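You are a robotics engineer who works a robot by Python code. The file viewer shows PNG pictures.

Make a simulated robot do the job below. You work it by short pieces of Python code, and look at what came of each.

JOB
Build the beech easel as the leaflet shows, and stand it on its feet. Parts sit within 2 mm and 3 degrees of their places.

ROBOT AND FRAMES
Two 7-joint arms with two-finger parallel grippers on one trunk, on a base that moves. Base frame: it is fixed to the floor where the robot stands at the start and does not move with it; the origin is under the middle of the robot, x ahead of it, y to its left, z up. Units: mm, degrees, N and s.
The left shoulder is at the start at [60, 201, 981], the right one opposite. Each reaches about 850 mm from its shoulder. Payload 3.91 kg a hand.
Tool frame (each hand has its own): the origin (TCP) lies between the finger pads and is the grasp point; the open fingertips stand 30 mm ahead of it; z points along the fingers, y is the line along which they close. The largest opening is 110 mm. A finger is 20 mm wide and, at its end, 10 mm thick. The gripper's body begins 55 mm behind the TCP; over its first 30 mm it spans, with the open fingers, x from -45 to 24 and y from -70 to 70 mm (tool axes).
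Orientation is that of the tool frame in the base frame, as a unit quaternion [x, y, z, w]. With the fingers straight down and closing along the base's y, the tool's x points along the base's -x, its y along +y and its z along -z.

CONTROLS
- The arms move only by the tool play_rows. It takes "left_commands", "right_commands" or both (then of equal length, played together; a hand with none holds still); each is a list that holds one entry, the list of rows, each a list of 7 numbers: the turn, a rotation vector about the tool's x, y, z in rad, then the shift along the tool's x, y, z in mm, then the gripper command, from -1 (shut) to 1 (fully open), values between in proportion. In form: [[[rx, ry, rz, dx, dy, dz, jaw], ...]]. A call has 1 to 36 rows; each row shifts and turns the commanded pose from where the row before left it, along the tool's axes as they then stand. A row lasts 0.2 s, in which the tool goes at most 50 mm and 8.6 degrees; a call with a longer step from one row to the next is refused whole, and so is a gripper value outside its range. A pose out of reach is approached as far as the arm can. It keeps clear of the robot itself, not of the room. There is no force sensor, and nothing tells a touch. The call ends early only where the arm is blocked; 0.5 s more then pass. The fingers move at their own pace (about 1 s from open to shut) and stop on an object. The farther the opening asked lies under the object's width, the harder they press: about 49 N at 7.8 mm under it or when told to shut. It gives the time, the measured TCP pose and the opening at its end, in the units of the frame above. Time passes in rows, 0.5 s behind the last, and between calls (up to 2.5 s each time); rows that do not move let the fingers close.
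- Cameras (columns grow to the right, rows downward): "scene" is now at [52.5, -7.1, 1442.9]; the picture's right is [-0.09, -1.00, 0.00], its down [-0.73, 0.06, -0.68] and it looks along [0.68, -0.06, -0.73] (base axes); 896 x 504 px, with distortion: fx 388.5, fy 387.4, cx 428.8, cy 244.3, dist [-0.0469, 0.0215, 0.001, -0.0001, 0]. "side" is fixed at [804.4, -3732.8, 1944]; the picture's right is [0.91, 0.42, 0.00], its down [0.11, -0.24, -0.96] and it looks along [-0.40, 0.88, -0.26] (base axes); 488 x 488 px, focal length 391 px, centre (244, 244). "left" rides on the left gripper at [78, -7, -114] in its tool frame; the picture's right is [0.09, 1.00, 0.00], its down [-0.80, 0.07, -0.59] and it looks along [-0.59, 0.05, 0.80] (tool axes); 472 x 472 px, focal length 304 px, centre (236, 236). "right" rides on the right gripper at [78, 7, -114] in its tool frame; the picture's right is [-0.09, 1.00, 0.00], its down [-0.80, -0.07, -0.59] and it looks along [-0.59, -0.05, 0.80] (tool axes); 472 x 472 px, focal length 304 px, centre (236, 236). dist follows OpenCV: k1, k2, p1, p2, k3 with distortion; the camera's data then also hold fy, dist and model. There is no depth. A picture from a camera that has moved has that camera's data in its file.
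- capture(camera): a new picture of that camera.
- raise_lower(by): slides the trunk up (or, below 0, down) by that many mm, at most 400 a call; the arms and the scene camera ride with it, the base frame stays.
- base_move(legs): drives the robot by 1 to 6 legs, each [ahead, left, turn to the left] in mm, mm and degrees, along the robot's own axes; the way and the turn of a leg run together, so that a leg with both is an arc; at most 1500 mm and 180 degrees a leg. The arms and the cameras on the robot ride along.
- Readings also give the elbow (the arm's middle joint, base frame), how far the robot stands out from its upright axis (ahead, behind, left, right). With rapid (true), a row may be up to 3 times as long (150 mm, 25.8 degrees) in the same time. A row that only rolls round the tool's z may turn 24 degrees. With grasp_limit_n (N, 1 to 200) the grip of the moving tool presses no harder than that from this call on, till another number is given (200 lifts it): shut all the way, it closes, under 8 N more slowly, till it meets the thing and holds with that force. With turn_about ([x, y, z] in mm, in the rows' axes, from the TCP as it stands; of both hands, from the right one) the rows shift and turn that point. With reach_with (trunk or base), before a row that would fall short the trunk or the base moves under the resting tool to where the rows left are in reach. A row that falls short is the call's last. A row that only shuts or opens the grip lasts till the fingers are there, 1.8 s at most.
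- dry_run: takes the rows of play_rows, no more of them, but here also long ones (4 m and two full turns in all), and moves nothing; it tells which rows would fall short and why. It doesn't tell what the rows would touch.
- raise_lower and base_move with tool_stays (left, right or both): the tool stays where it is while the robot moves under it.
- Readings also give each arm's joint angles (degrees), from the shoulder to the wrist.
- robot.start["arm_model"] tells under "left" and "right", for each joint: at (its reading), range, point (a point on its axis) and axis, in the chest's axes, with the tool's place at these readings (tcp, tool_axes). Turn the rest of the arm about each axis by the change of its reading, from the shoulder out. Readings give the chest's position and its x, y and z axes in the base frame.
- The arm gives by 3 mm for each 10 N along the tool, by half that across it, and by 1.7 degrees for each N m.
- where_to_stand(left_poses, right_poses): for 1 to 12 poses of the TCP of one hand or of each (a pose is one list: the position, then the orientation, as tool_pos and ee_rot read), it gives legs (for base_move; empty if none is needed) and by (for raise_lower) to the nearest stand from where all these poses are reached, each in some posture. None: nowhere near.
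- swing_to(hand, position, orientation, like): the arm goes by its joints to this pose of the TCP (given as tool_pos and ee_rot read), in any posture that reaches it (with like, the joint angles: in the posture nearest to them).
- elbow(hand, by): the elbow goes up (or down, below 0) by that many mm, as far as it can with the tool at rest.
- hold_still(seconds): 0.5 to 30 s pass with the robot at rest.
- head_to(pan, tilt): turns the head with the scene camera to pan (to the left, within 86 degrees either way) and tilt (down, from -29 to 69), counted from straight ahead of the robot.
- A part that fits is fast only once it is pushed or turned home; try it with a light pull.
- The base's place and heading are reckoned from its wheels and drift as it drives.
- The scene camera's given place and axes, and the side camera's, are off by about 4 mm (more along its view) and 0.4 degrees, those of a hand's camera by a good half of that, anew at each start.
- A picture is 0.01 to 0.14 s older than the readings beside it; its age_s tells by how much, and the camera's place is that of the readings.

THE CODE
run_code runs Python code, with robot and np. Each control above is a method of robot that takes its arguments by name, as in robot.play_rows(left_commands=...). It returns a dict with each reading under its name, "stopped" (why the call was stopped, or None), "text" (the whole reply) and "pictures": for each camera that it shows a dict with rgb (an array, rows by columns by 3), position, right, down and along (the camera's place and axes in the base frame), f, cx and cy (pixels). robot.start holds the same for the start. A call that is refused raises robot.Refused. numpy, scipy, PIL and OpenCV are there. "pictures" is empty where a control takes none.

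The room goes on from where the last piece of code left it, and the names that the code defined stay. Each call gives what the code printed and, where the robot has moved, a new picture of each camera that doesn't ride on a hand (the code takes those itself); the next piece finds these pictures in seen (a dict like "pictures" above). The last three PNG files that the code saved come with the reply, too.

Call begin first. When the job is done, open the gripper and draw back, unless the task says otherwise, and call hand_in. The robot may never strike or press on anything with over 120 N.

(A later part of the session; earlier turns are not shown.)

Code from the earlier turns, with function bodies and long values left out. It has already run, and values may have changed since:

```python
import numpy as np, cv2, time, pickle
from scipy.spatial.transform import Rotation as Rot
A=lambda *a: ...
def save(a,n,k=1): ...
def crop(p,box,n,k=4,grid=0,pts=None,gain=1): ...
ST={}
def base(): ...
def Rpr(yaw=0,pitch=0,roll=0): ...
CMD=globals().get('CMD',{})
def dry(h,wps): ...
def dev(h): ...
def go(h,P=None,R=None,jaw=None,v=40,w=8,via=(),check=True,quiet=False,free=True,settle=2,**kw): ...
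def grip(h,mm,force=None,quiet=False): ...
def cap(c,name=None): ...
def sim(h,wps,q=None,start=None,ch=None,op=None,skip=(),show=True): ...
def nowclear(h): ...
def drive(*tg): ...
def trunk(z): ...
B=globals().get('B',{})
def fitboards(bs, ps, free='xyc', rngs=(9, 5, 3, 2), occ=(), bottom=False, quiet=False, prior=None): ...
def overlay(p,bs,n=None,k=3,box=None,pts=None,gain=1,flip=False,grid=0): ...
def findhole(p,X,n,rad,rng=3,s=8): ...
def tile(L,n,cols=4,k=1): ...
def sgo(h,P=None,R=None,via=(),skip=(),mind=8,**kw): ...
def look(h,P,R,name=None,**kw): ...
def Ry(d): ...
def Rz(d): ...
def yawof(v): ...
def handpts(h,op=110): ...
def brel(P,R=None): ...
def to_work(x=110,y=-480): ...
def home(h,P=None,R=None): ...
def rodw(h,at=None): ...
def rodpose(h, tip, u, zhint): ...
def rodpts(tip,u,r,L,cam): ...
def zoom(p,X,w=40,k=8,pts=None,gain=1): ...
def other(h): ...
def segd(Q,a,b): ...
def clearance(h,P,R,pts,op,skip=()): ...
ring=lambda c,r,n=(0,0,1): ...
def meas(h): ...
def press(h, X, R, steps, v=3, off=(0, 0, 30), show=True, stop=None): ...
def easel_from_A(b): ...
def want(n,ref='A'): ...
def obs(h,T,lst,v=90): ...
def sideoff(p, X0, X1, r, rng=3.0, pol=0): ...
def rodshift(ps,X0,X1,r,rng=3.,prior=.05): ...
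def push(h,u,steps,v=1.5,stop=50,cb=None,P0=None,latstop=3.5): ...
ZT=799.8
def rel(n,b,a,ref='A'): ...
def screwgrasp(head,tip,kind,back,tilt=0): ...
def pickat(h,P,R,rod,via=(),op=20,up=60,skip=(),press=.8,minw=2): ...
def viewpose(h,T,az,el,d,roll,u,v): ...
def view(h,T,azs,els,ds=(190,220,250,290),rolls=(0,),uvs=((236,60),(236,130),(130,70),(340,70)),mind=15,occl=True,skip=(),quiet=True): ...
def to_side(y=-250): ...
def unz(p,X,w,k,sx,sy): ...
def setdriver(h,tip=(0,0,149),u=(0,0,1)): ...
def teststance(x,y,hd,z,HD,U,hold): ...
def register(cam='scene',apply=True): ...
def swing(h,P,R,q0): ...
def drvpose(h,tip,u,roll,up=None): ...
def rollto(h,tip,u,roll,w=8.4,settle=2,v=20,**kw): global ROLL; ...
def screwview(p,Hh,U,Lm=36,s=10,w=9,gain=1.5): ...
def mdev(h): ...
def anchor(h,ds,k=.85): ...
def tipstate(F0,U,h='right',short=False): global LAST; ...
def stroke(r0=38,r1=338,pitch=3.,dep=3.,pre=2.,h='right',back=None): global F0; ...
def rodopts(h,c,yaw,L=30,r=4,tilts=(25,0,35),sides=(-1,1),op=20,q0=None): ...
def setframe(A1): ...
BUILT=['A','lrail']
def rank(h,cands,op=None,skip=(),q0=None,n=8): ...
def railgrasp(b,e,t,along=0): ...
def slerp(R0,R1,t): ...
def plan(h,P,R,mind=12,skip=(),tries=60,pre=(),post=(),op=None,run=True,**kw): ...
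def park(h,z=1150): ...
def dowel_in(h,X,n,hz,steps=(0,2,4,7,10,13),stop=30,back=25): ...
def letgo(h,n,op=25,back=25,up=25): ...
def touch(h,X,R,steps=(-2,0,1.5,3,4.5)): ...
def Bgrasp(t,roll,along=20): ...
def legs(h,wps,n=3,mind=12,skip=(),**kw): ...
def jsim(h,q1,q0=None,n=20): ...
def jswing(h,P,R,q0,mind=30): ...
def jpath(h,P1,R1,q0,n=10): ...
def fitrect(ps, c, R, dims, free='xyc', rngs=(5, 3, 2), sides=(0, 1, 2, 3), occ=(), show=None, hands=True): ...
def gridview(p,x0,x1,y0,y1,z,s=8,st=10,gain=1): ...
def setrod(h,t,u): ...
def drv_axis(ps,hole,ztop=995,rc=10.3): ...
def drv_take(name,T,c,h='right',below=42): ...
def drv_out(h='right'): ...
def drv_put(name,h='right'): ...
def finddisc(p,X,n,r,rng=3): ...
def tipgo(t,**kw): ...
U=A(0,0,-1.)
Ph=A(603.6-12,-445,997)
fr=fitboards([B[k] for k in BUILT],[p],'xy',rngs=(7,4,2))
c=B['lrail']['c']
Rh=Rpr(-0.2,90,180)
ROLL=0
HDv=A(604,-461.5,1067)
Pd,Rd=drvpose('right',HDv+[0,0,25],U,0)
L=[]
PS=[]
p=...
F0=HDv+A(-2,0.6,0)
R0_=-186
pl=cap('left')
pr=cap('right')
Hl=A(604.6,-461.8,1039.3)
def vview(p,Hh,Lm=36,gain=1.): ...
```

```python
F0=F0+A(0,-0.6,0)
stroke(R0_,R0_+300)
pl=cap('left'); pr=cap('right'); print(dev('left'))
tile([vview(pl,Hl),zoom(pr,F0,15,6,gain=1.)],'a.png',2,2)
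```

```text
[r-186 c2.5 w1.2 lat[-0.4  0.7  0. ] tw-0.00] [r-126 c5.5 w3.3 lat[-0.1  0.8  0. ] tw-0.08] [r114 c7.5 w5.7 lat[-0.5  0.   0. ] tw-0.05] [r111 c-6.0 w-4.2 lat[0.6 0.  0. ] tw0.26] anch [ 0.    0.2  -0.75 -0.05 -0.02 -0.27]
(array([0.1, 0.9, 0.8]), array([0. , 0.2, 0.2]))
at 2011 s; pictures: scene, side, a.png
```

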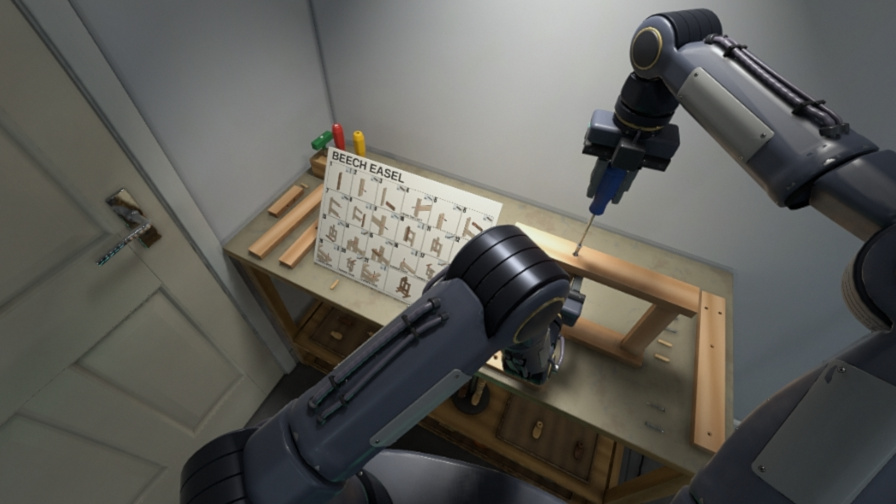

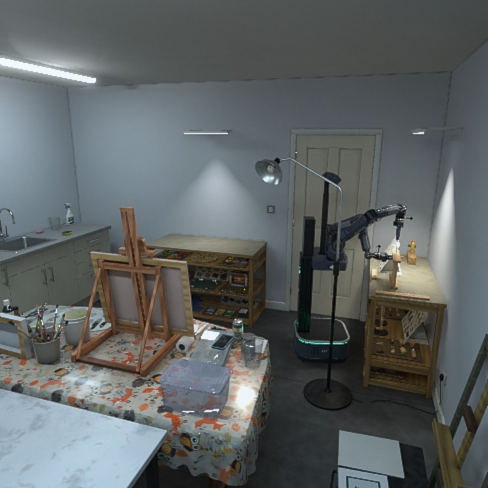

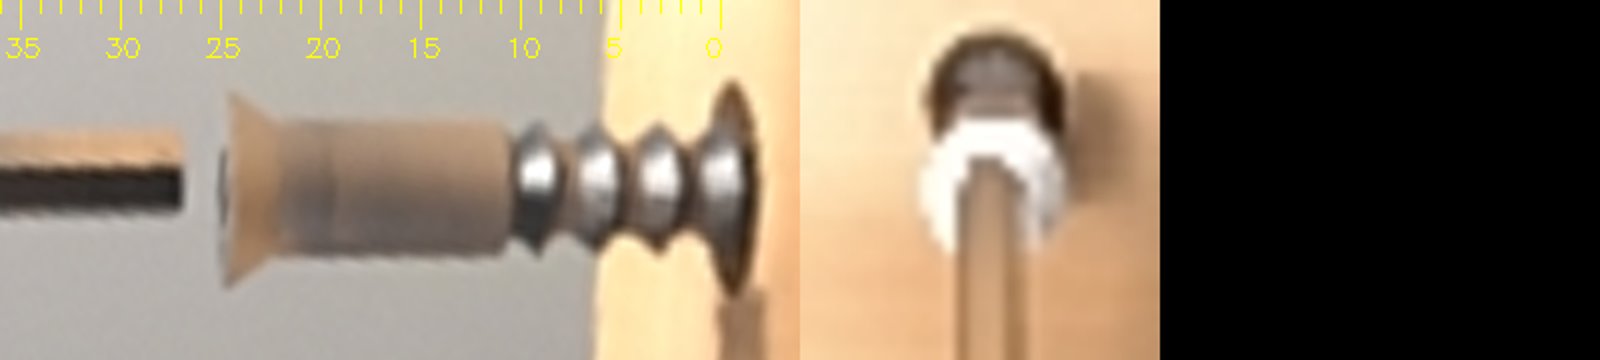

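```python
F0=F0+A(-0.6,-0.4,0); L=[]
for i in range(8):
    s1,s2,tw=stroke(R0_,R0_+300); pl=cap('left'); pr=cap('right'); L+=[np.hstack([vview(pl,Hl,Lm=26),zoom(pr,F0,15,6)])]
    if s2<4: break
tile(L,'a.png',3,1); print(dev('left'),ST['right_joint angles'],nowclear('right'))
```

```text
[r-186 c2.5 w0.1 lat[2.4 0.9 0. ] tw-0.21] [r-126 c5.5 w2.6 lat[ 0.5 -0.   0. ] tw-0.98] [r114 c7.5 w4.9 lat[0.5 1.  0. ] tw-0.77] [r111 c-6.0 w-4.7 lat[1.  1.2 0. ] tw-0.07] anch [ 0.75  0.35 -1.4  -0.12 -0.1   0.32]
[r-186 c2.5 w-0.4 lat[-0.  -1.1  0. ] tw0.30] [r-126 c5.5 w2.5 lat[0.9 1.9 0. ] tw-0.54] [r114 c7.5 w4.6 lat[0.4 1.1 0. ] tw-0.62] [r111 c-6.0 w-5.1 lat[-0.2  0.4  0. ] tw0.14] anch [-0.53  0.15 -1.25  0.19  0.03 -0.19]
[r-186 c2.5 w1.6 lat[-0.4  1.   0. ] tw-0.32] [r-126 c5.5 w1.9 lat[1.1 1.8 0. ] tw-0.52] [r114 c7.5 w4.7 lat[1.2 1.  0. ] tw-0.80] [r111 c-6.0 w-4.0 lat[ 0.9 -1.1  0. ] tw0.07] anch [ 0.28 -0.   -1.3   0.11 -0.09  0.15]
[r-186 c2.5 w1.1 lat[0.4 1.3 0. ] tw-0.42] [r-126 c5.5 w2.6 lat[0.5 1.9 0. ] tw-0.52] [r114 c7.5 w3.8 lat[-0.2 -0.1  0. ] tw-0.74] [r111 c-6.0 w-5.3 lat[-0.1 -0.3  0. ] tw0.18] anch [-0.02 -0.49 -0.71  0.01  0.21 -0.16]
(array([0.4, 0.9, 0.7]), array([ 0. ,  0.2, -0.1])) [6.8, 39.8, 41.8, 62.8, -43.1, 95.6, -142.2] {'lrail': (37, 'held'), 'B': (17, 'held'), 'ohand': (50, 'held')}
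at 2096 s; pictures: scene, side, a.png
```

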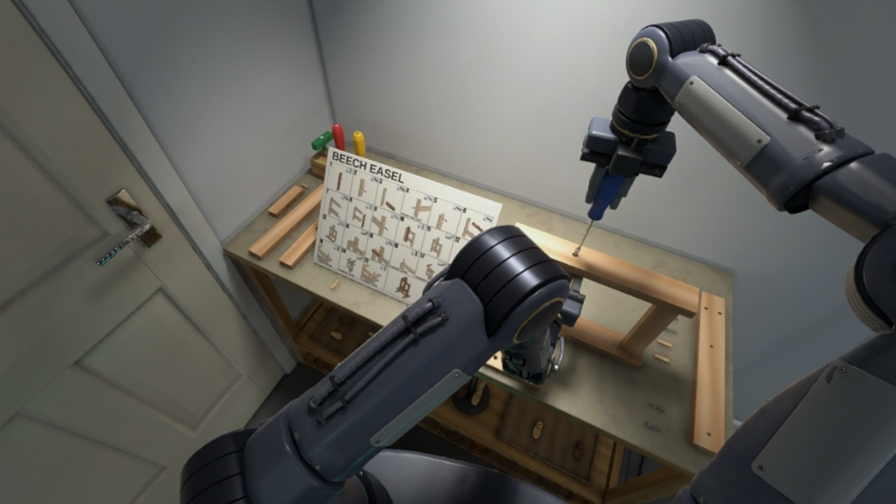

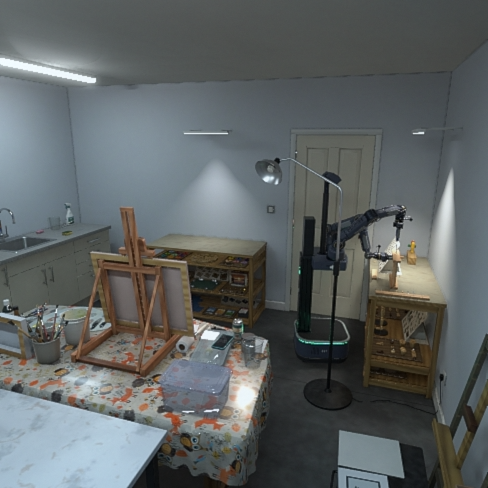

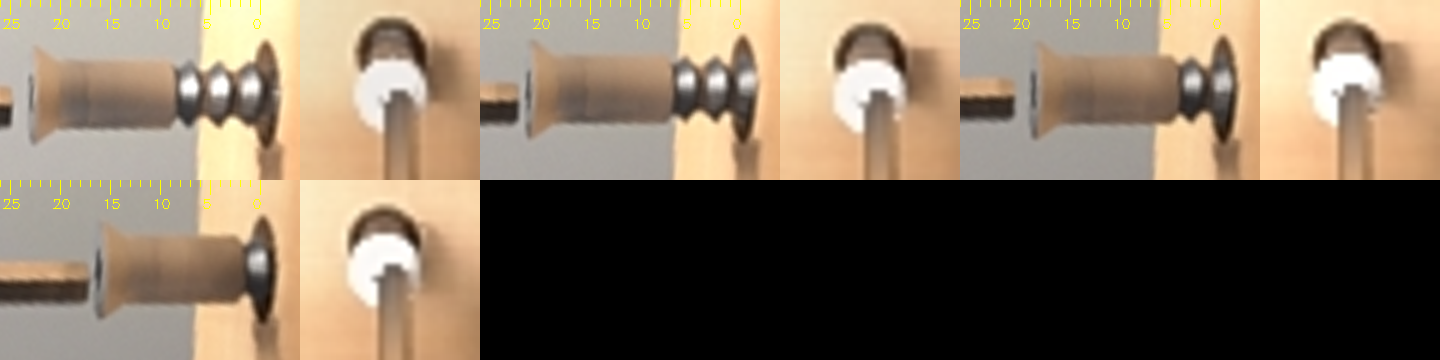

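```python
F0=F0+A(0.6,1.2,0)-U*1.2; L=[]; rollto('right',F0-U*2.5,U,R0_,v=2)
for i in range(4):
    s1,s2,tw=stroke(R0_,R0_+300); pl=cap('left'); pr=cap('right'); L+=[np.hstack([vview(pl,Hl,Lm=20),zoom(pr,F0,15,6)])]
    if s2<4: break
tile(L,'a.png',2,2); print(dev('left'),ST['right_opening'])
```

```text
[r-186 c2.5 w2.5 lat[ 0.3 -0.7  0. ] tw-0.13] [r-126 c5.5 w3.2 lat[ 0.4 -0.1  0. ] tw-0.39] [r114 c7.5 w5.1 lat[ 0.3 -1.5  0. ] tw-0.16] [r111 c-6.0 w-5.6 lat[ 0.  -0.3  0. ] tw0.08] anch [-0.16 -0.2  -1.37  0.24 -0.26 -0.2 ]
[r-186 c2.5 w2.5 lat[ 0.3 -0.4  0. ] tw-0.21] [r-126 c5.5 w2.7 lat[-0.1  0.6  0. ] tw-1.03] [r114 c7.5 w4.3 lat[ 0.4 -1.2  0. ] tw-0.77] [r111 c-6.0 w-4.8 lat[-1.  -0.5  0. ] tw0.27] anch [-0.11  0.11 -0.96 -0.24  0.13 -0.05]
[r-186 c2.5 w2.8 lat[-0.3 -1.1  0. ] tw-0.25] [r-126 c5.5 w3.0 lat[-0.2 -0.2  0. ] tw-0.80] [r114 c7.5 w5.7 lat[ 0.4 -0.5  0. ] tw-0.93] [r111 c-6.0 w-5.0 lat[ 0.1 -0.3  0. ] tw-0.04] anch [ 0.08  0.07 -1.13  0.01 -0.24 -0.03]
[r-186 c2.5 w2.1 lat[-0.7 -1.   0. ] tw-0.37] [r-126 c5.5 w2.5 lat[-0.4  0.1  0. ] tw-1.53] [r114 c7.5 w5.0 lat[ 0.6 -0.8  0. ] tw-1.26] [r110 c-6.0 w-5.5 lat[0.7 0.7 0. ] tw0.04] anch [ 0.57  0.   -0.82 -0.09  0.27 -0.21]
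(array([0.4, 0.8, 0.7]), array([ 0.1,  0.2, -0.4])) 26.6
at 2181 s; pictures: scene, side, a.png
```

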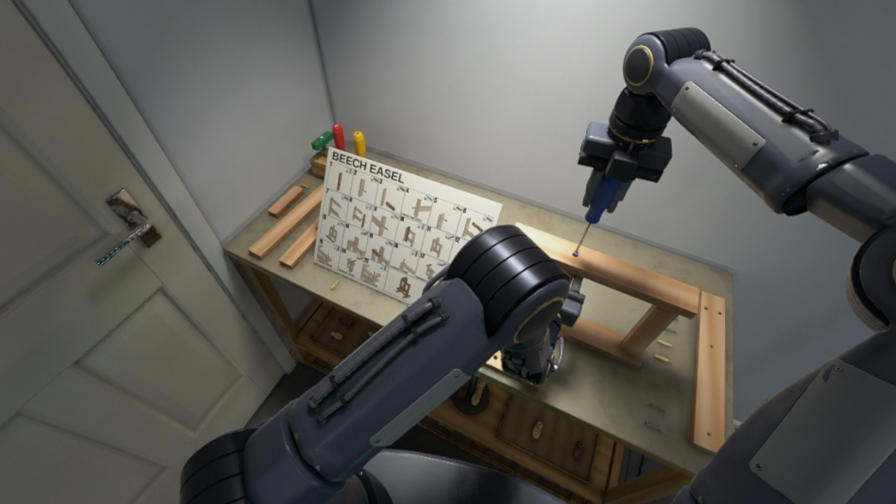

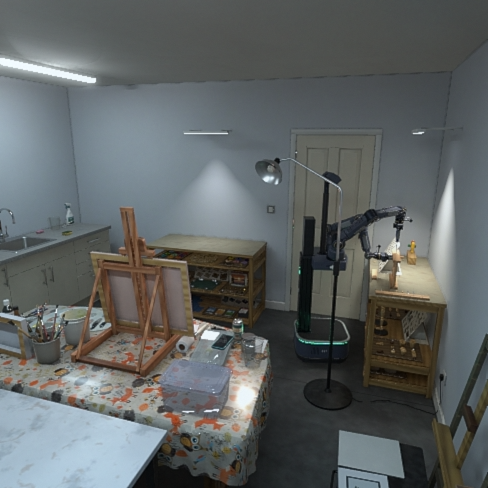

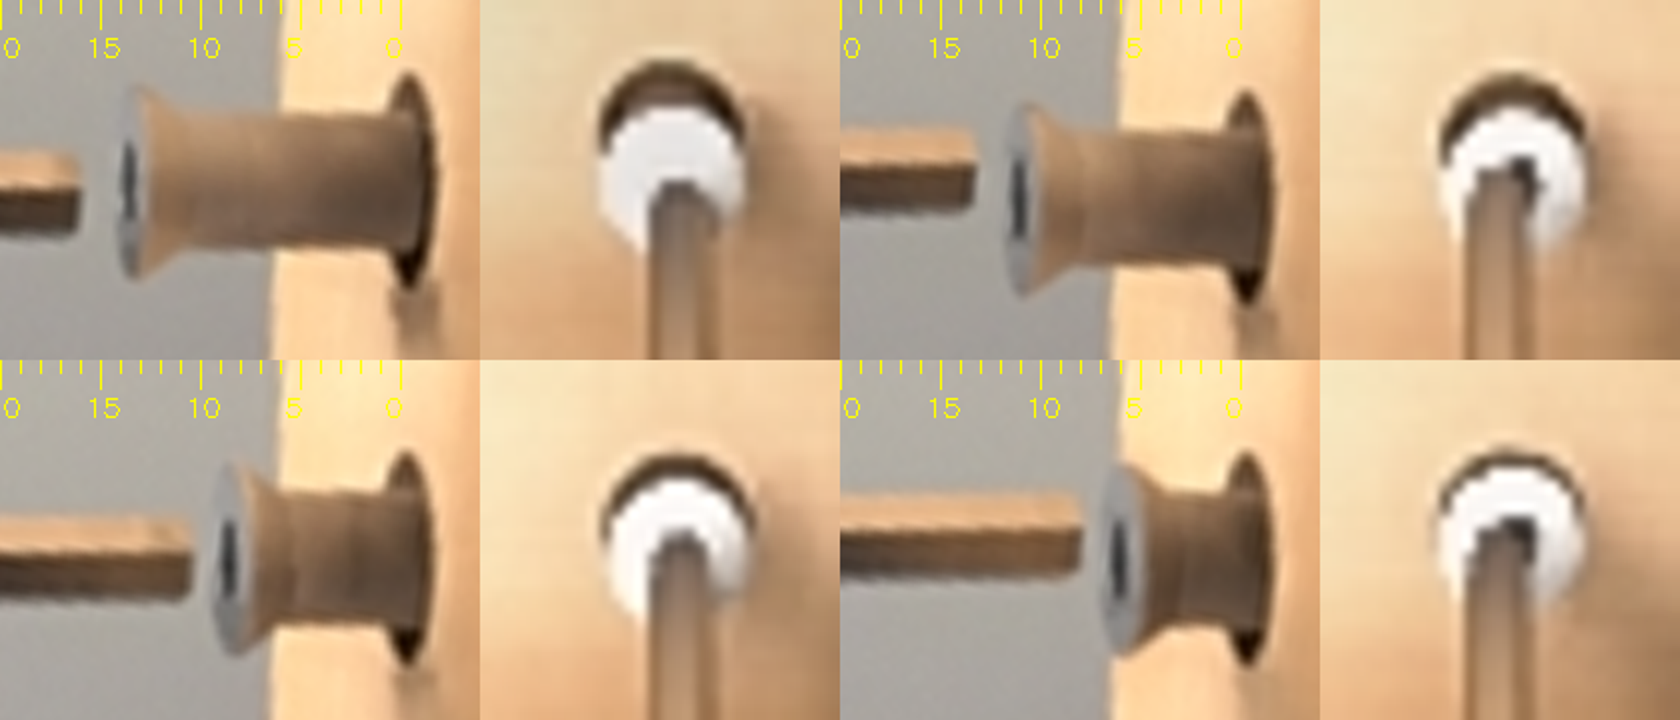

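```python
src='''
def anchor(h,ds,k=.85):
    d=np.mean(ds,0)*k
    if k==.85:
        z=CMD[h][1][:,2]; ax=(d[:3]@z)*z; d=np.r_[ax+(d[:3]-ax)*.55,d[3:]*.45]
    P,R=CMD[h]; CMD[h]=(P+d[:3],Rot.from_rotvec(d[3:]).as_matrix()@R); return np.r_[d[:3],np.degrees(d[3:])].round(2)
def finish(r0,rem,pitch=3.,lim=-2.7,dep=3.,pre=2.,h='right',rmax=305,cb=None,fine=12):
    global F0
    rollto(h,F0+U*2.5,U,r0,v=2,settle=1); o=[tipstate(F0,U)]; ro=r0; op0=ST[h+'_opening']; done=False
    while ro<r0+rmax-1:
        adv=(ro-r0)*pitch/360; ro+=min(30 if adv<rem-.55 else fine,r0+rmax-ro)
        rollto(h,F0+U*(dep+pre+min(rem+.3,(ro-r0)*pitch/360)),U,ro,w=5); o.append(tipstate(F0,U)+' %.1f'%ST[h+'_opening']); op0=min(op0,ST[h+'_opening'])
        if cb: cb()
        if LAST['tw']<lim or (ST[h+'_opening']>op0+.8 and LAST['tw']<lim*.6): done=True; break
    print(*o,sep='\\n'); tw=LAST['tw']; F0=F0+U*min(rem+.3,(ro-r0)*pitch/360)
    rollto(h,F0+U*dep,U,ro-2+tw,w=3,v=2); rollto(h,F0-U*6,U,ROLL,v=2); print('tight' if done else 'not yet',tipstate(F0,U))
    return done
'''
open('lib20.py','w').write(src); exec(src)
F0=F0+A(0,-0.4,0)
for i in range(2): stroke(R0_,R0_+300)
L=[vview(cap('left'),Hl,Lm=10)]
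done=finish(R0_,1.4,cb=lambda:L.append(vview(cap('left'),Hl,Lm=10)))
L.append(vview(cap('left'),Hl,Lm=10)); tile(L[:1]+L[-11:],'a.png',6,2)
```

```text
[r-186 c2.5 w1.8 lat[-0.6 -0.7  0. ] tw-0.38] [r-126 c5.5 w2.6 lat[-0.7  0.8  0. ] tw-1.84] [r114 c7.5 w3.9 lat[ 0.1 -0.5  0. ] tw-1.42] [r110 c-6.0 w-5.5 lat[-0.7 -0.8  0. ] tw0.45] anch [-0.25  0.03 -1.3   0.05 -0.01 -0.14]
[r-186 c2.5 w1.2 lat[0.5 0.4 0. ] tw-0.76] [r-126 c5.5 w1.7 lat[-0.4  0.1  0. ] tw-1.70] [r114 c7.5 w3.9 lat[-0.3 -0.6  0. ] tw-1.73] [r110 c-6.0 w-3.3 lat[-0.  1.  0.] tw0.30] anch [-0.3   0.23 -1.26 -0.07  0.02 -0.1 ]
[r-186 c2.5 w1.6 lat[0.6 0.6 0. ] tw-0.46]
[r-156 c5.2 w1.3 lat[-0.   0.8  0. ] tw-2.25] 26.6
[r-126 c5.5 w2.3 lat[-0.1 -0.3  0. ] tw-2.03] 26.6
[r-96 c5.7 w2.5 lat[ 0.6 -0.5  0. ] tw-1.93] 26.6
[r-66 c6.0 w2.5 lat[1.1 0.5 0. ] tw-1.88] 26.6
[r-54 c6.1 w2.0 lat[0.3 0.6 0. ] tw-1.96] 26.6
[r-42 c6.2 w2.5 lat[ 0.3 -0.2  0. ] tw-1.96] 26.6
[r-30 c6.3 w2.8 lat[0.1 0.5 0. ] tw-2.36] 26.6
[r-18 c6.4 w2.5 lat[1.3 0.1 0. ] tw-3.15] 26.9
tight [r-23 c-6.0 w-7.1 lat[ 0.  -0.1  0. ] tw0.13]
at 2238 s; pictures: scene, side, a.png
```

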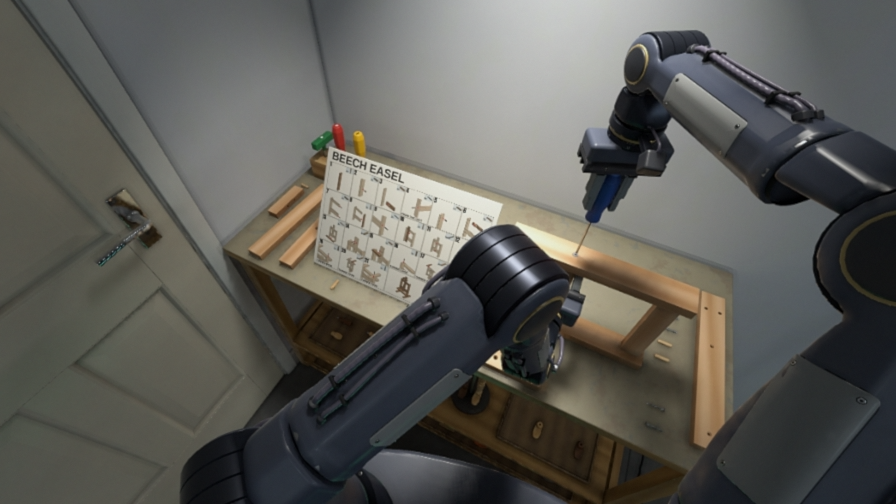

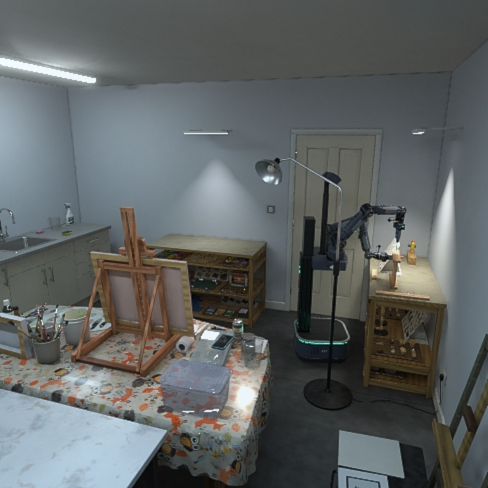

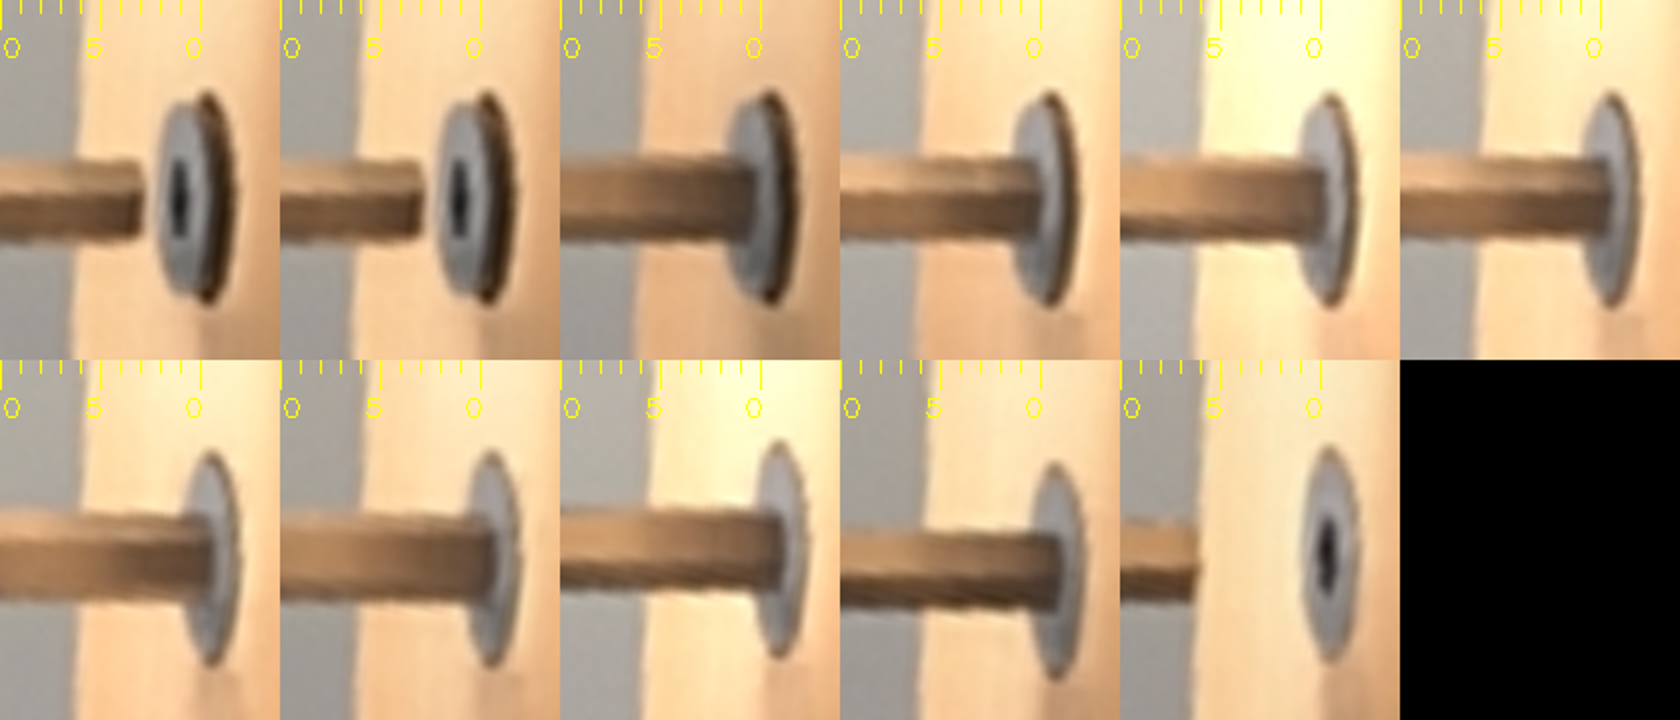

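```python
rollto('right',F0-U*70,U,0); print(dev('left'))
grip('left',85); go('left',CMD['left'][0]-[75,0,0],v=15,quiet=True)
sgo('right',*brel([400,-240,1284],Rpr(0,25)),quiet=True)
sgo('left',A(470,-400,1120),Rpr(-0.7,80,180),quiet=True); park('left',z=1100)
print(ST['right_joint angles']); home('right',*brel([400,-240,1284],Rpr(0,25)))
drive((95,-370,base()[1])); trunk(1130); to_side(-170)
p=drv_put('blue'); save(p['rgb'][:290],'a.png',2)
```

```text
(array([0.3, 0.7, 0.8]), array([-0. ,  0.3, -0.2]))
left opening 84.4 dev [ 1.  -0.5 -0.4] [ 0.3 -0.1 -0.5]
left home None [-12.0, -9.9, 2.5, 114.9, -22.5, 71.3, 19.0]
[-10.7, -8.3, 5.2, 100.7, -25.6, 68.8, 17.0]
right home None [-10.6, -8.3, 5.0, 100.9, -25.6, 68.6, 16.8]
base (array([  94.9, -365.9]), np.float64(14.85), 1142.9)
base (array([ 123.4, -172.4]), np.float64(74.15), 1133.8)
register n 179 shift [-2.3  -4.08  1.  ] med res 0.22
register n 167 shift [ 0.04 -0.16  0.02] med res 0.19
hole [795.15  90.6  869.7 ] 5.000000000000001 0.31572909521771314
right at [797.1  91.9 954.7] err [2.  1.3 0.9] rot [0.1 0.1 0.1] open 26.9 elb [ 526.   49. 1307.] 
right opening 47.9 dev [2.  1.4 0.9] [0.1 0.1 0.1]
at 2277 s; pictures: scene, side, a.png
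```

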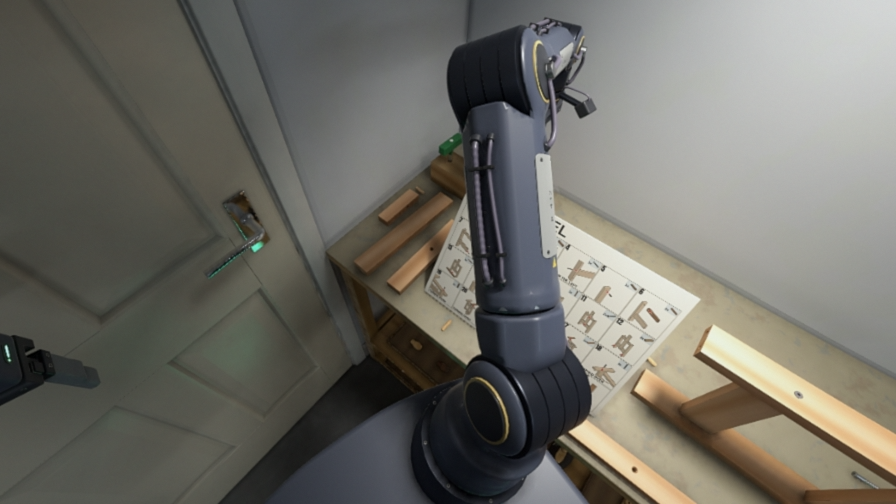

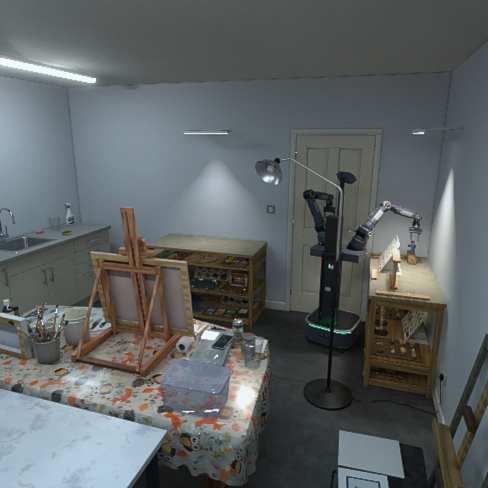

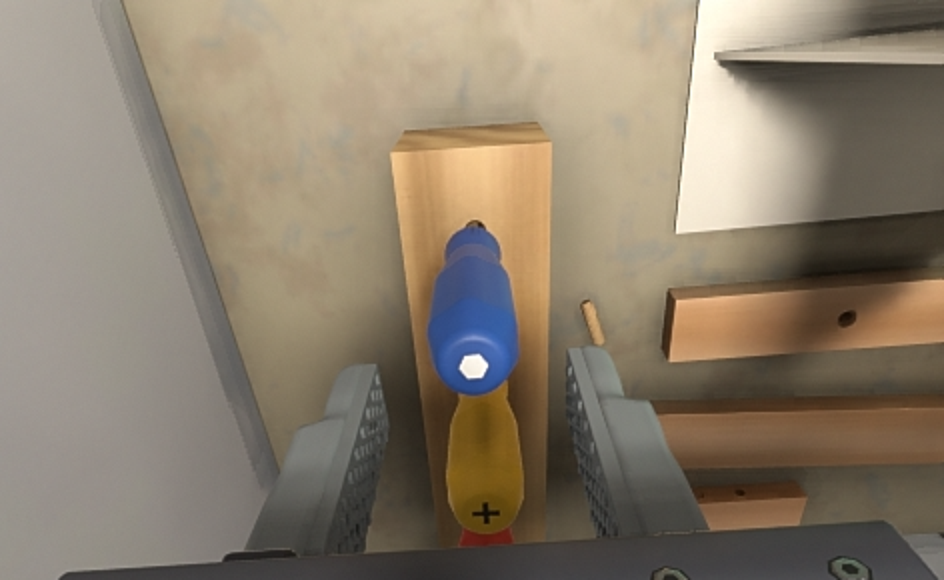

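```python
drv_out(); home('right',*brel([330,-220,1200],Rpr(0,10)))
to_work(); drive((140,-480,0)); register()
pa=look('left',[640,-440,1130],Rpr(0,0),jaw=85,via=[([520,-380,1200],Rpr(0,5))]); pb=look('left',[690,-480,1100],Rpr(-30,-15))
fr=fitboards([B[k] for k in BUILT],[pa,pb],'xyc',rngs=(9,5,3,2)); setframe(fr[0]); tile([overlay(p,fr,k=2) for p in(pa,pb)],'a.png',2)
c=B['lrail']['c']; yw=yawof(B['A']['R'][:,0])+90
cands=[]
for pt in(-50,-55):
    for ro in(0,180):
        R=Rpr(yw,pt,ro); cands.append(((pt,ro),c-R[:,2]*13,R))
rank('left',cands,op=80,skip=['lrail']); rank('left',[c_ for c_ in cands if c_[0][1]==180],op=80,skip=['lrail'],q0=[-20,70,0,50,0,100,-150])
```

```text
right home None [-7.2, -10.5, 8.8, 113.9, -21.2, 73.1, 19.8]
base (array([ 109.3, -477. ]), np.float64(0.17), 1133.5)
register n 177 shift [-3.89  5.32 -1.27] med res 0.27
register n 172 shift [ 0.13 -0.18  0.03] med res 0.25
BASE STOPPED stopped in leg 2: the robot was blocked; the commanded pose is now the measured one
base (array([ 129.8, -481.4]), np.float64(-1.67), 1134.5)
register n 197 shift [-0.26  0.51 -0.03] med res 0.17
fit xyc [-2.96  0.66 -0.75] n 143 inl 0.79 c [ 601.8 -505.9  809.8] d [339.4  56.   20. ] ax [-0.025 -1.     0.   ]
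left (-50, 0) 0.0 {'B': (18, 'hand'), 'leaflet': (67, 'fore'), 'A': (81, 'hand')} [-12, 81, -2, 44, -2, 108, 21] [522, -337, 1210]
left (-50, 180) 0.0 {'B': (16, 'hand'), 'leaflet': (59, 'fore'), 'A': (81, 'hand')} [-9, 81, 6, 44, -8, 108, -156] [525, -323, 1204]
left (-55, 0) 0.0 {'B': (24, 'hand'), 'leaflet': (57, 'fore'), 'A': (81, 'hand')} [-11, 85, -1, 37, -1, 115, 21] [526, -341, 1185]
left (-55, 180) 0.0 {'B': (24, 'hand'), 'leaflet': (50, 'fore'), 'A': (81, 'hand')} [-9, 85, 6, 38, -7, 115, -156] [528, -330, 1180]
left (-50, 180) 0.0 {'B': (16, 'hand'), 'leaflet': (59, 'fore'), 'A': (81, 'hand')} [-9, 81, 6, 44, -8, 108, -156] [525, -323, 1205]
left (-55, 180) 0.0 {'B': (24, 'hand'), 'leaflet': (50, 'fore'), 'A': (81, 'hand')} [-9, 85, 5, 38, -7, 115, -156] [528, -330, 1181]
at 2302 s; pictures: scene, side, a.png
```

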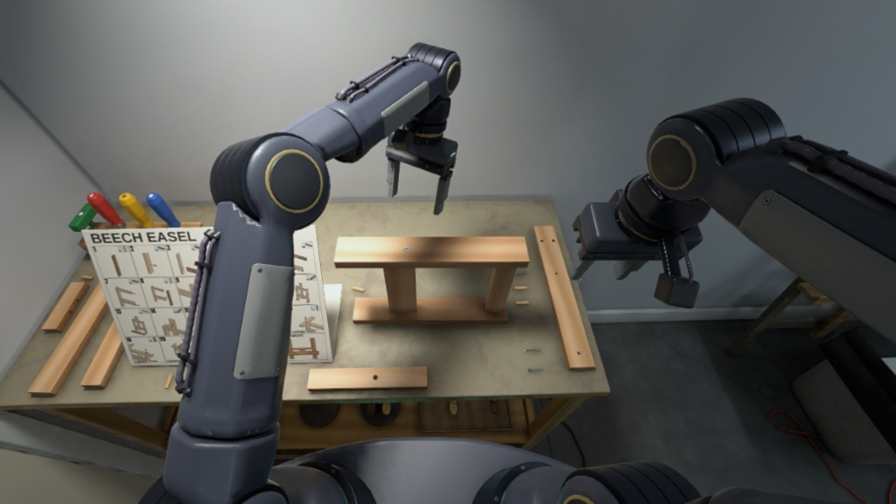

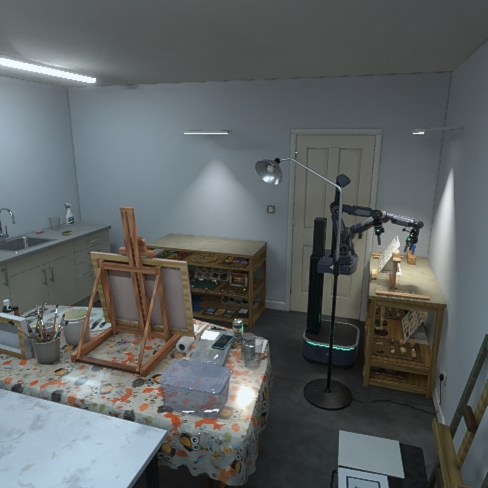

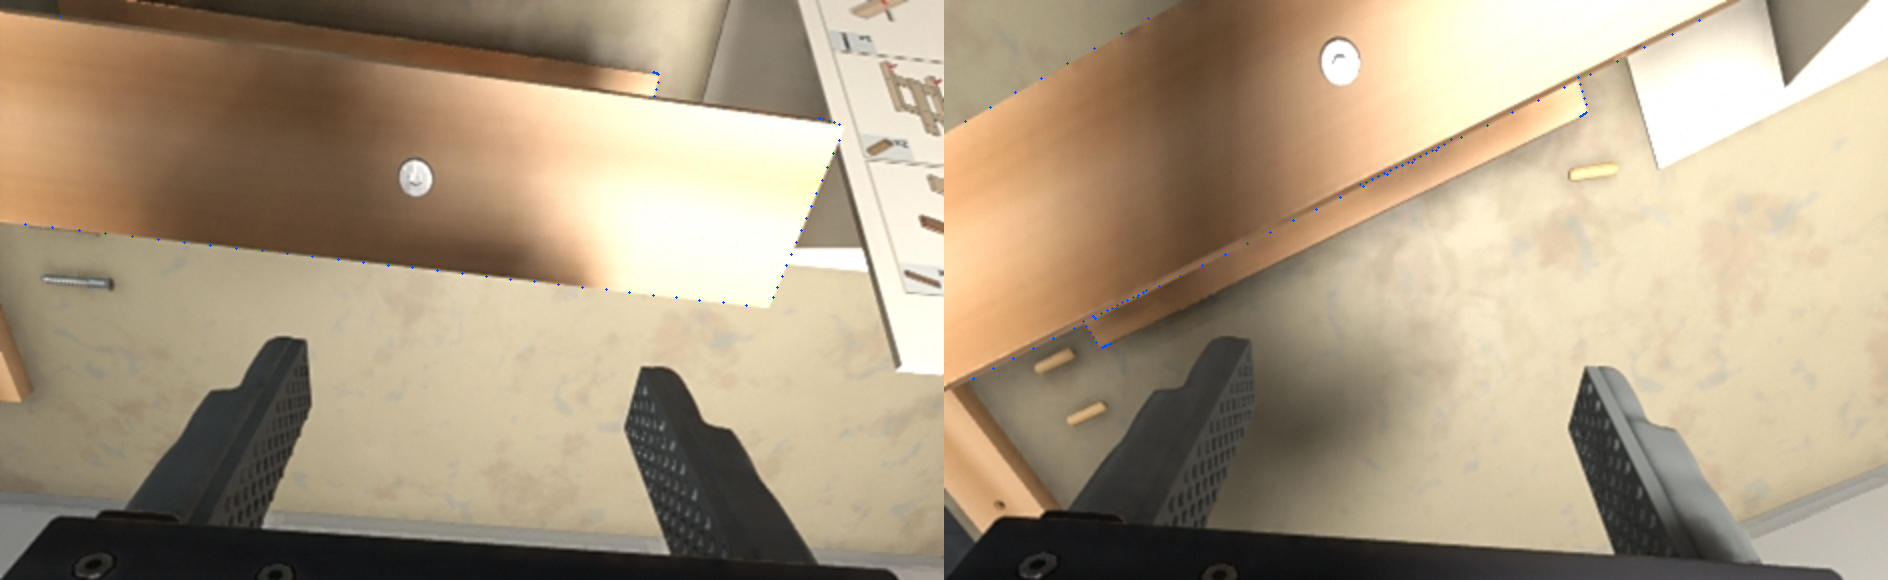

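```python
print({k:v for k,v in ST.items() if 'left_' not in k and 'right_' not in k and k not in('text','pictures')})
ps=cap('side'); a=crop(ps,(270,230,470,420),None,5)
p=look('left',[440,-480,1000],Rpr(0,-15),via=[([600,-450,1180],Rpr(0,0)),([470,-470,1180],Rpr(0,0))])
tile([a,cv2.resize(np.clip(p['rgb'][:290]*1.8,0,255).astype(np.uint8),None,fx=2,fy=2)],'a.png',2)
```

```text
{'stopped': None, 'time_s': 2302.4, 'trunk travel left (down, up)': [-578.0, 12.0], 'robot x, y, heading': [191.1, -463.9, 7.6], 'stands out': [666.0, 287.0, 291.0, 393.0], 'chest position': [193.6, -462.8, 1134.5], 'chest axes': [[0.9915, 0.1304, -0.0016], [-0.1304, 0.9915, 0.0006], [0.0017, -0.0004, 1.0]], 'head pan, tilt': [0.1, 51.9], 'arm_model': {'left': {'at': [-24.25, 14.64, -0.13, 84.07, -18.22, 89.76, 25.55], 'range': [[-129.0, 129.0], [-84.0, 118.0], [-147.0, 147.0], [2.0, 152.0], [-164.0, 164.0], [-115.0, 115.0], [-172.0, 172.0]], 'point': [[58.8, 146.4, -150.9], [58.6, 201.6, 0.3], [81.8, 225.3, 96.1], [136.0, 280.8, 319.6], [226.1, 237.8, 319.4], [417.5, 146.3, 318.9], [417.7, 146.3, 248.9]], 'axis': [[-0.0013, 0.3431, 0.9393], [0.4111, 0.8565, -0.3122], [-0.2291, -0.2345, -0.9448], [0.4091, 0.8575, -0.312], [-0.9022, 0.4313, 0.0023], [0.4313, 0.9022, 0.0007], [-0.002, 0.0002, 1.0]], 'slides': [False, False, False, False, False, False, False], 'tcp': [417.9, 146.2, 113.9], 'tool_axes': [[-1.0, -0.0001, -0.002], [-0.0001, 1.0, -0.0002], [0.002, -0.0002, -1.0]]}, 'right': {'at': [-5.13, 6.27, 13.01, 90.52, -20.44, 89.84, 19.4], 'range': [[-129.0, 129.0], [-84.0, 118.0], [-147.0, 147.0], [2.0, 152.0], [-164.0, 164.0], [-115.0, 115.0], [-172.0, 172.0]], 'point': [[58.8, -146.1, -150.9], [58.6, -201.2, 0.3], [69.5, -234.9, 95.4], [95.0, -313.3, 317.2], [189.1, -280.2, 317.1], [389.3, -209.9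, 316.9], [389.5, -209.9, 246.9]], 'axis': [[0.0013, 0.3427, -0.9394], [-0.0899, 0.9357, 0.3412], [0.1075, -0.3315, 0.9373], [-0.3105, 0.8844, 0.3484], [0.9435, 0.3315, -0.0007], [-0.3315, 0.9435, -0.0009], [0.0023, -0.0001, -1.0]], 'slides': [False, False, False, False, False, False, False], 'tcp': [389.8, -209.9, 111.9], 'tool_axes': [[-1.0, 0.0008, -0.0023], [0.0008, 1.0, -0.0001], [0.0023, -0.0001, -1.0]]}}, "left joints allow a turn about the tool's z of": [180.0, -180.0], "right joints allow a turn about the tool's z of": [160.0, -190.0], 'taken': '', 'right hand out of reach, approached as far as the arm can': 'row 1', 'stopped in leg 2': 'the robot was blocked; the commanded pose is now the measured one'}
at 2306 s; pictures: scene, side, a.png
```

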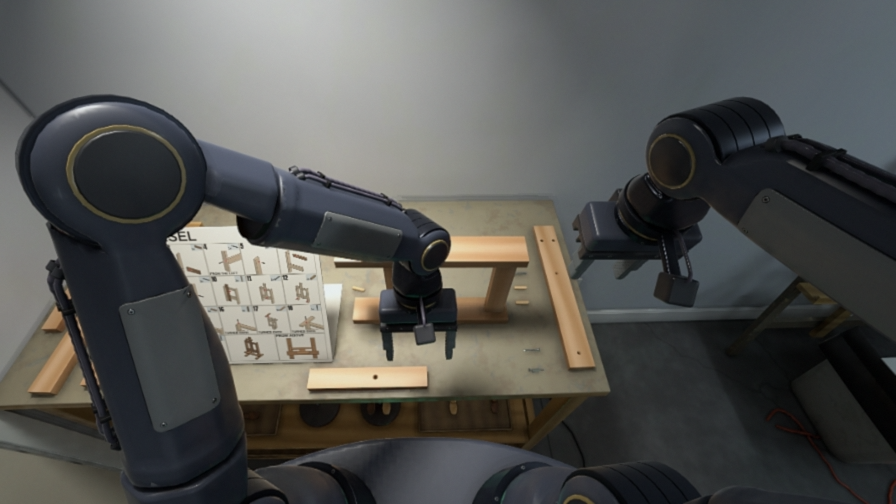

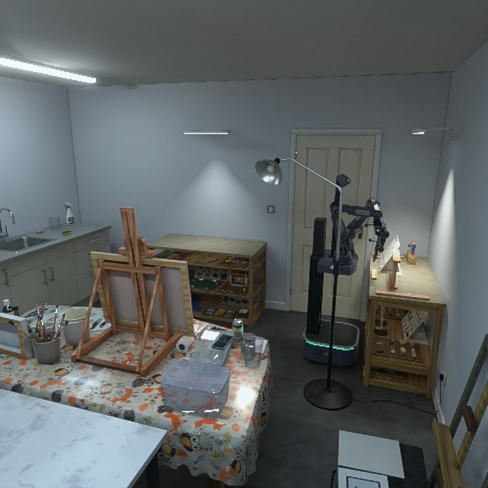

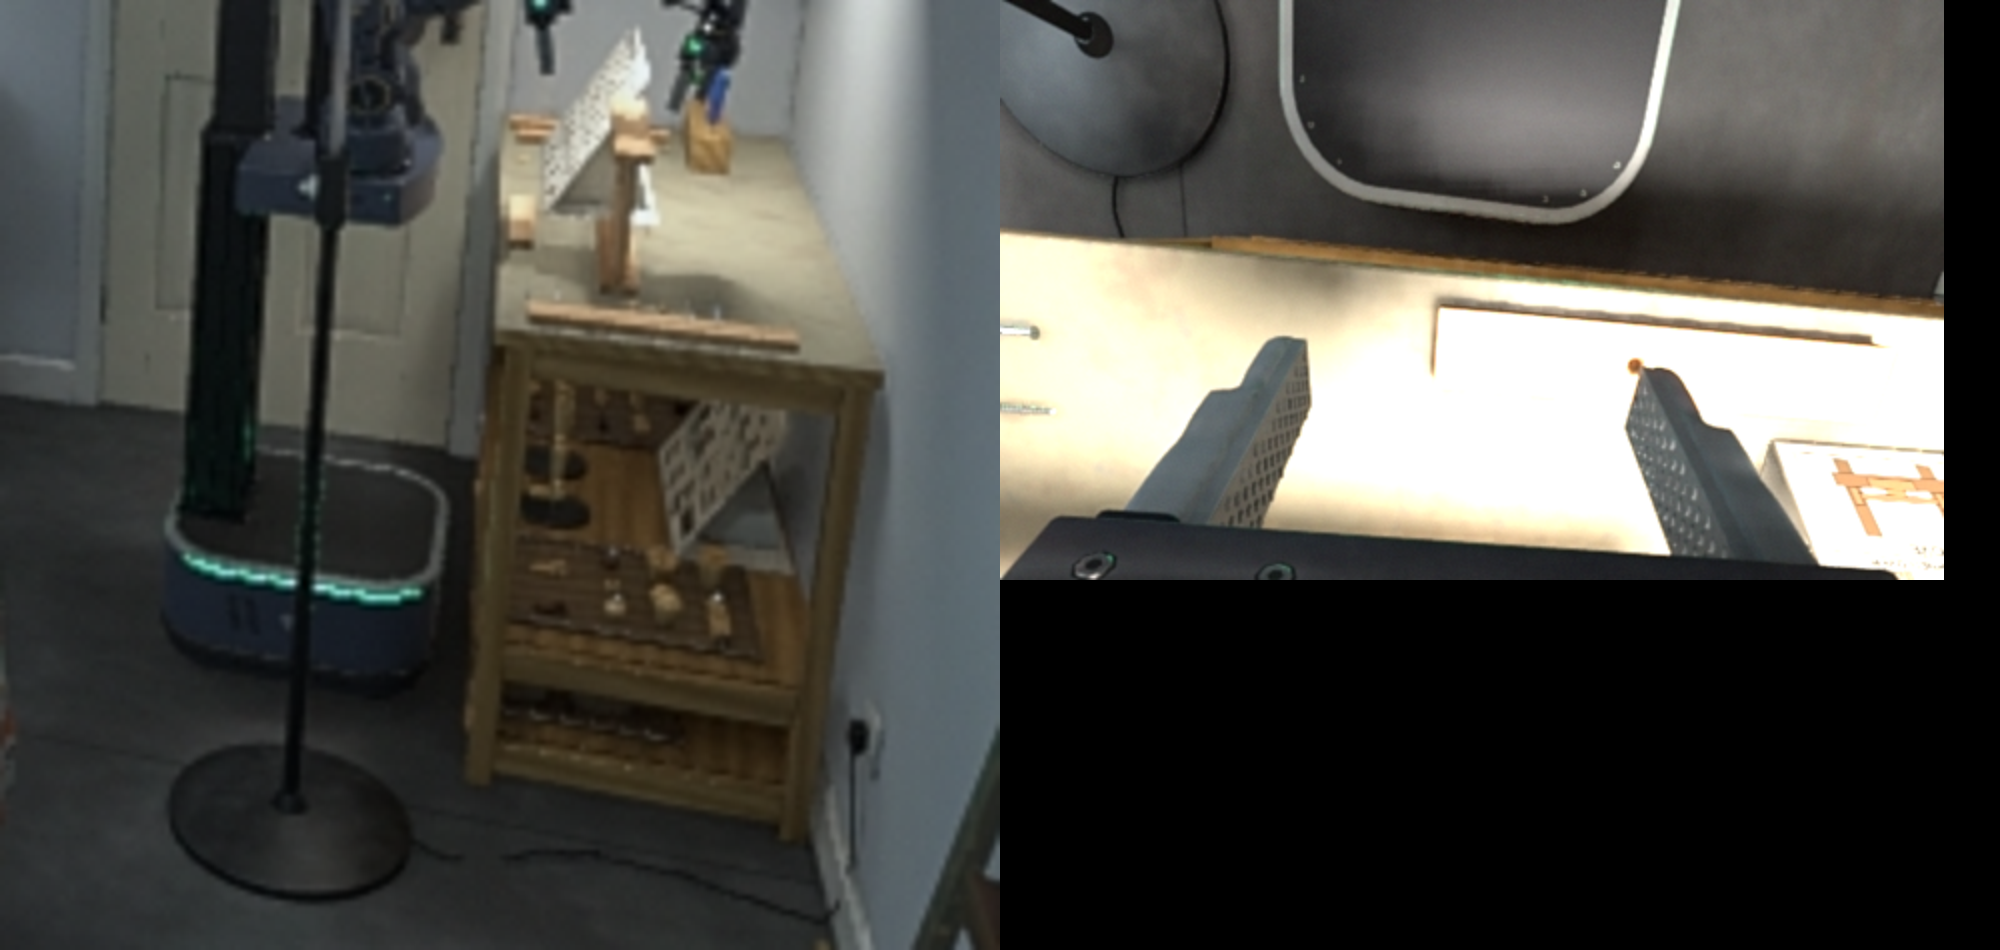

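```python
Rg=Rpr(yw,-48); Pg=c-[0,0,12]-Rg[:,2]*14
pre=[([470,-460,1150],Rpr(0,0)),([740,-445,1130],Rpr(yw,0))]
post=[([745,-445,960],Rpr(yw,-15)),(Pg+[48,0,8],Rpr(yw,-35))]
sim('left',pre+post+[(Pg,Rg)],op=85); print(dry('left',pre+post+[(Pg,Rg)])['text'][:300])
Rtot=Rz(-yw)@Rz(yw)@Ry(-90)@Rz(-yw)
cf=A(620,-447,ZT+28); Rf=Rtot@Rg; Pf=cf+Rtot@(Pg-c); print(Pf,Rf.round(2))
```

```text
left ikerr 0.0 q [-10.  81.   2.  45.  -6. 105.  23.] elb [ 523. -328. 1207.] {'lrail': (12, 'hand'), 'B': (8, 'hand')}
every row is in reach
[ 622.632 -447.     838.204] [[-0.74 -0.    0.67]
 [ 0.    1.   -0.  ]
 [-0.67 -0.   -0.74]]
at 2306 s; pictures: scene, side
```

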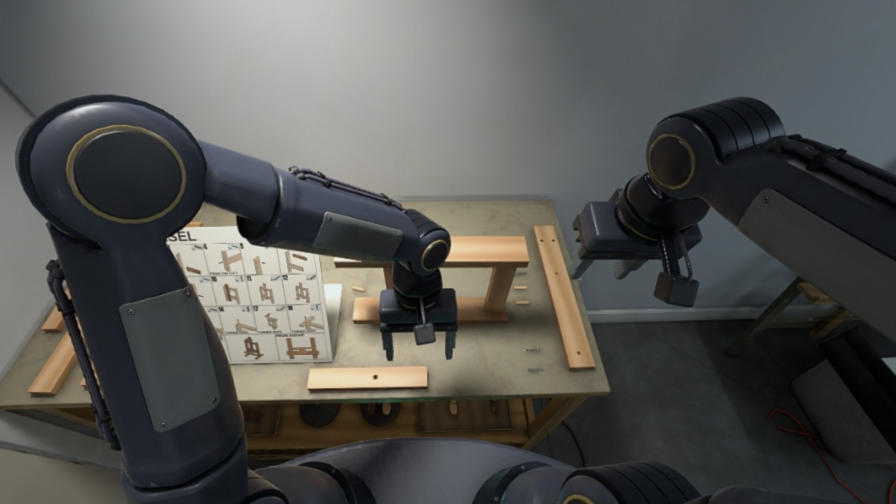

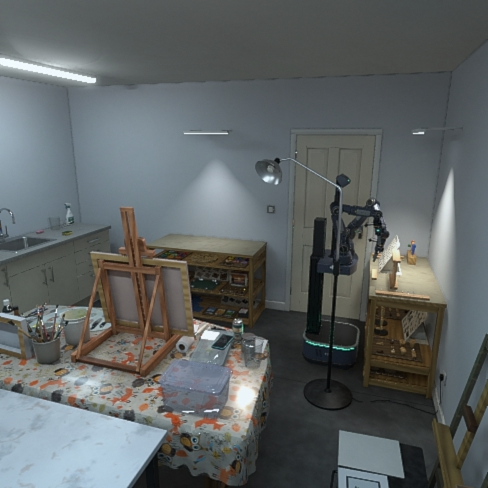

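```python
Rg=Rpr(yw,-50); Pg=c-[0,0,16]-Rg[:,2]*14
pre=[([470,-460,1150],Rpr(0,0)),([765,-445,1130],Rpr(yw,5))]
post=[([765,-445,900],Rpr(yw,-12)),(Pg+[62,0,-10],Rpr(yw,-38))]
sim('left',pre+post+[(Pg,Rg)],op=85); print(dry('left',pre+post+[(Pg,Rg)])['text'][:300])
legs('left',pre+post,n=1,v=30,mind=14)
p=cap('left'); fr=fitboards([B[k] for k in BUILT],[p],'xyc',rngs=(7,4,2)); overlay(p,fr,'a.png',3)
```

```text
left ikerr 0.0 q [-10.  83.   3.  43.  -7. 107.  23.] elb [ 526. -330. 1194.] {'leaflet': (54, 'fore'), 'A': (59, 'hand'), 'lrail': (13, 'hand'), 'B': (9, 'hand')}
every row is in reach
[-29.3, 18.6, 13.2, 105.1, -19.6, 71.6, 52.9] [ 291. -221. 1455.] {}
[-18.2, 57.0, 6.4, 41.6, -25.7, 85.2, 24.3] [ 464. -308. 1338.] {}
[-9.9, 84.3, 7.3, 27.5, -24.0, 85.3, 19.5] [ 527. -335. 1184.] {}
[-8.7, 87.2, 9.6, 28.1, -17.8, 106.4, 21.4] [ 529. -333. 1166.] {'lrail': (39, 'hand'), 'B': (28, 'hand')}
fit xyc [-0.39 -0.13  0.01] n 135 inl 0.96 c [ 601.4 -506.   809.8] d [339.4  56.   20. ] ax [-0.025 -1.     0.   ]
at 2313 s; pictures: scene, side, a.png
```

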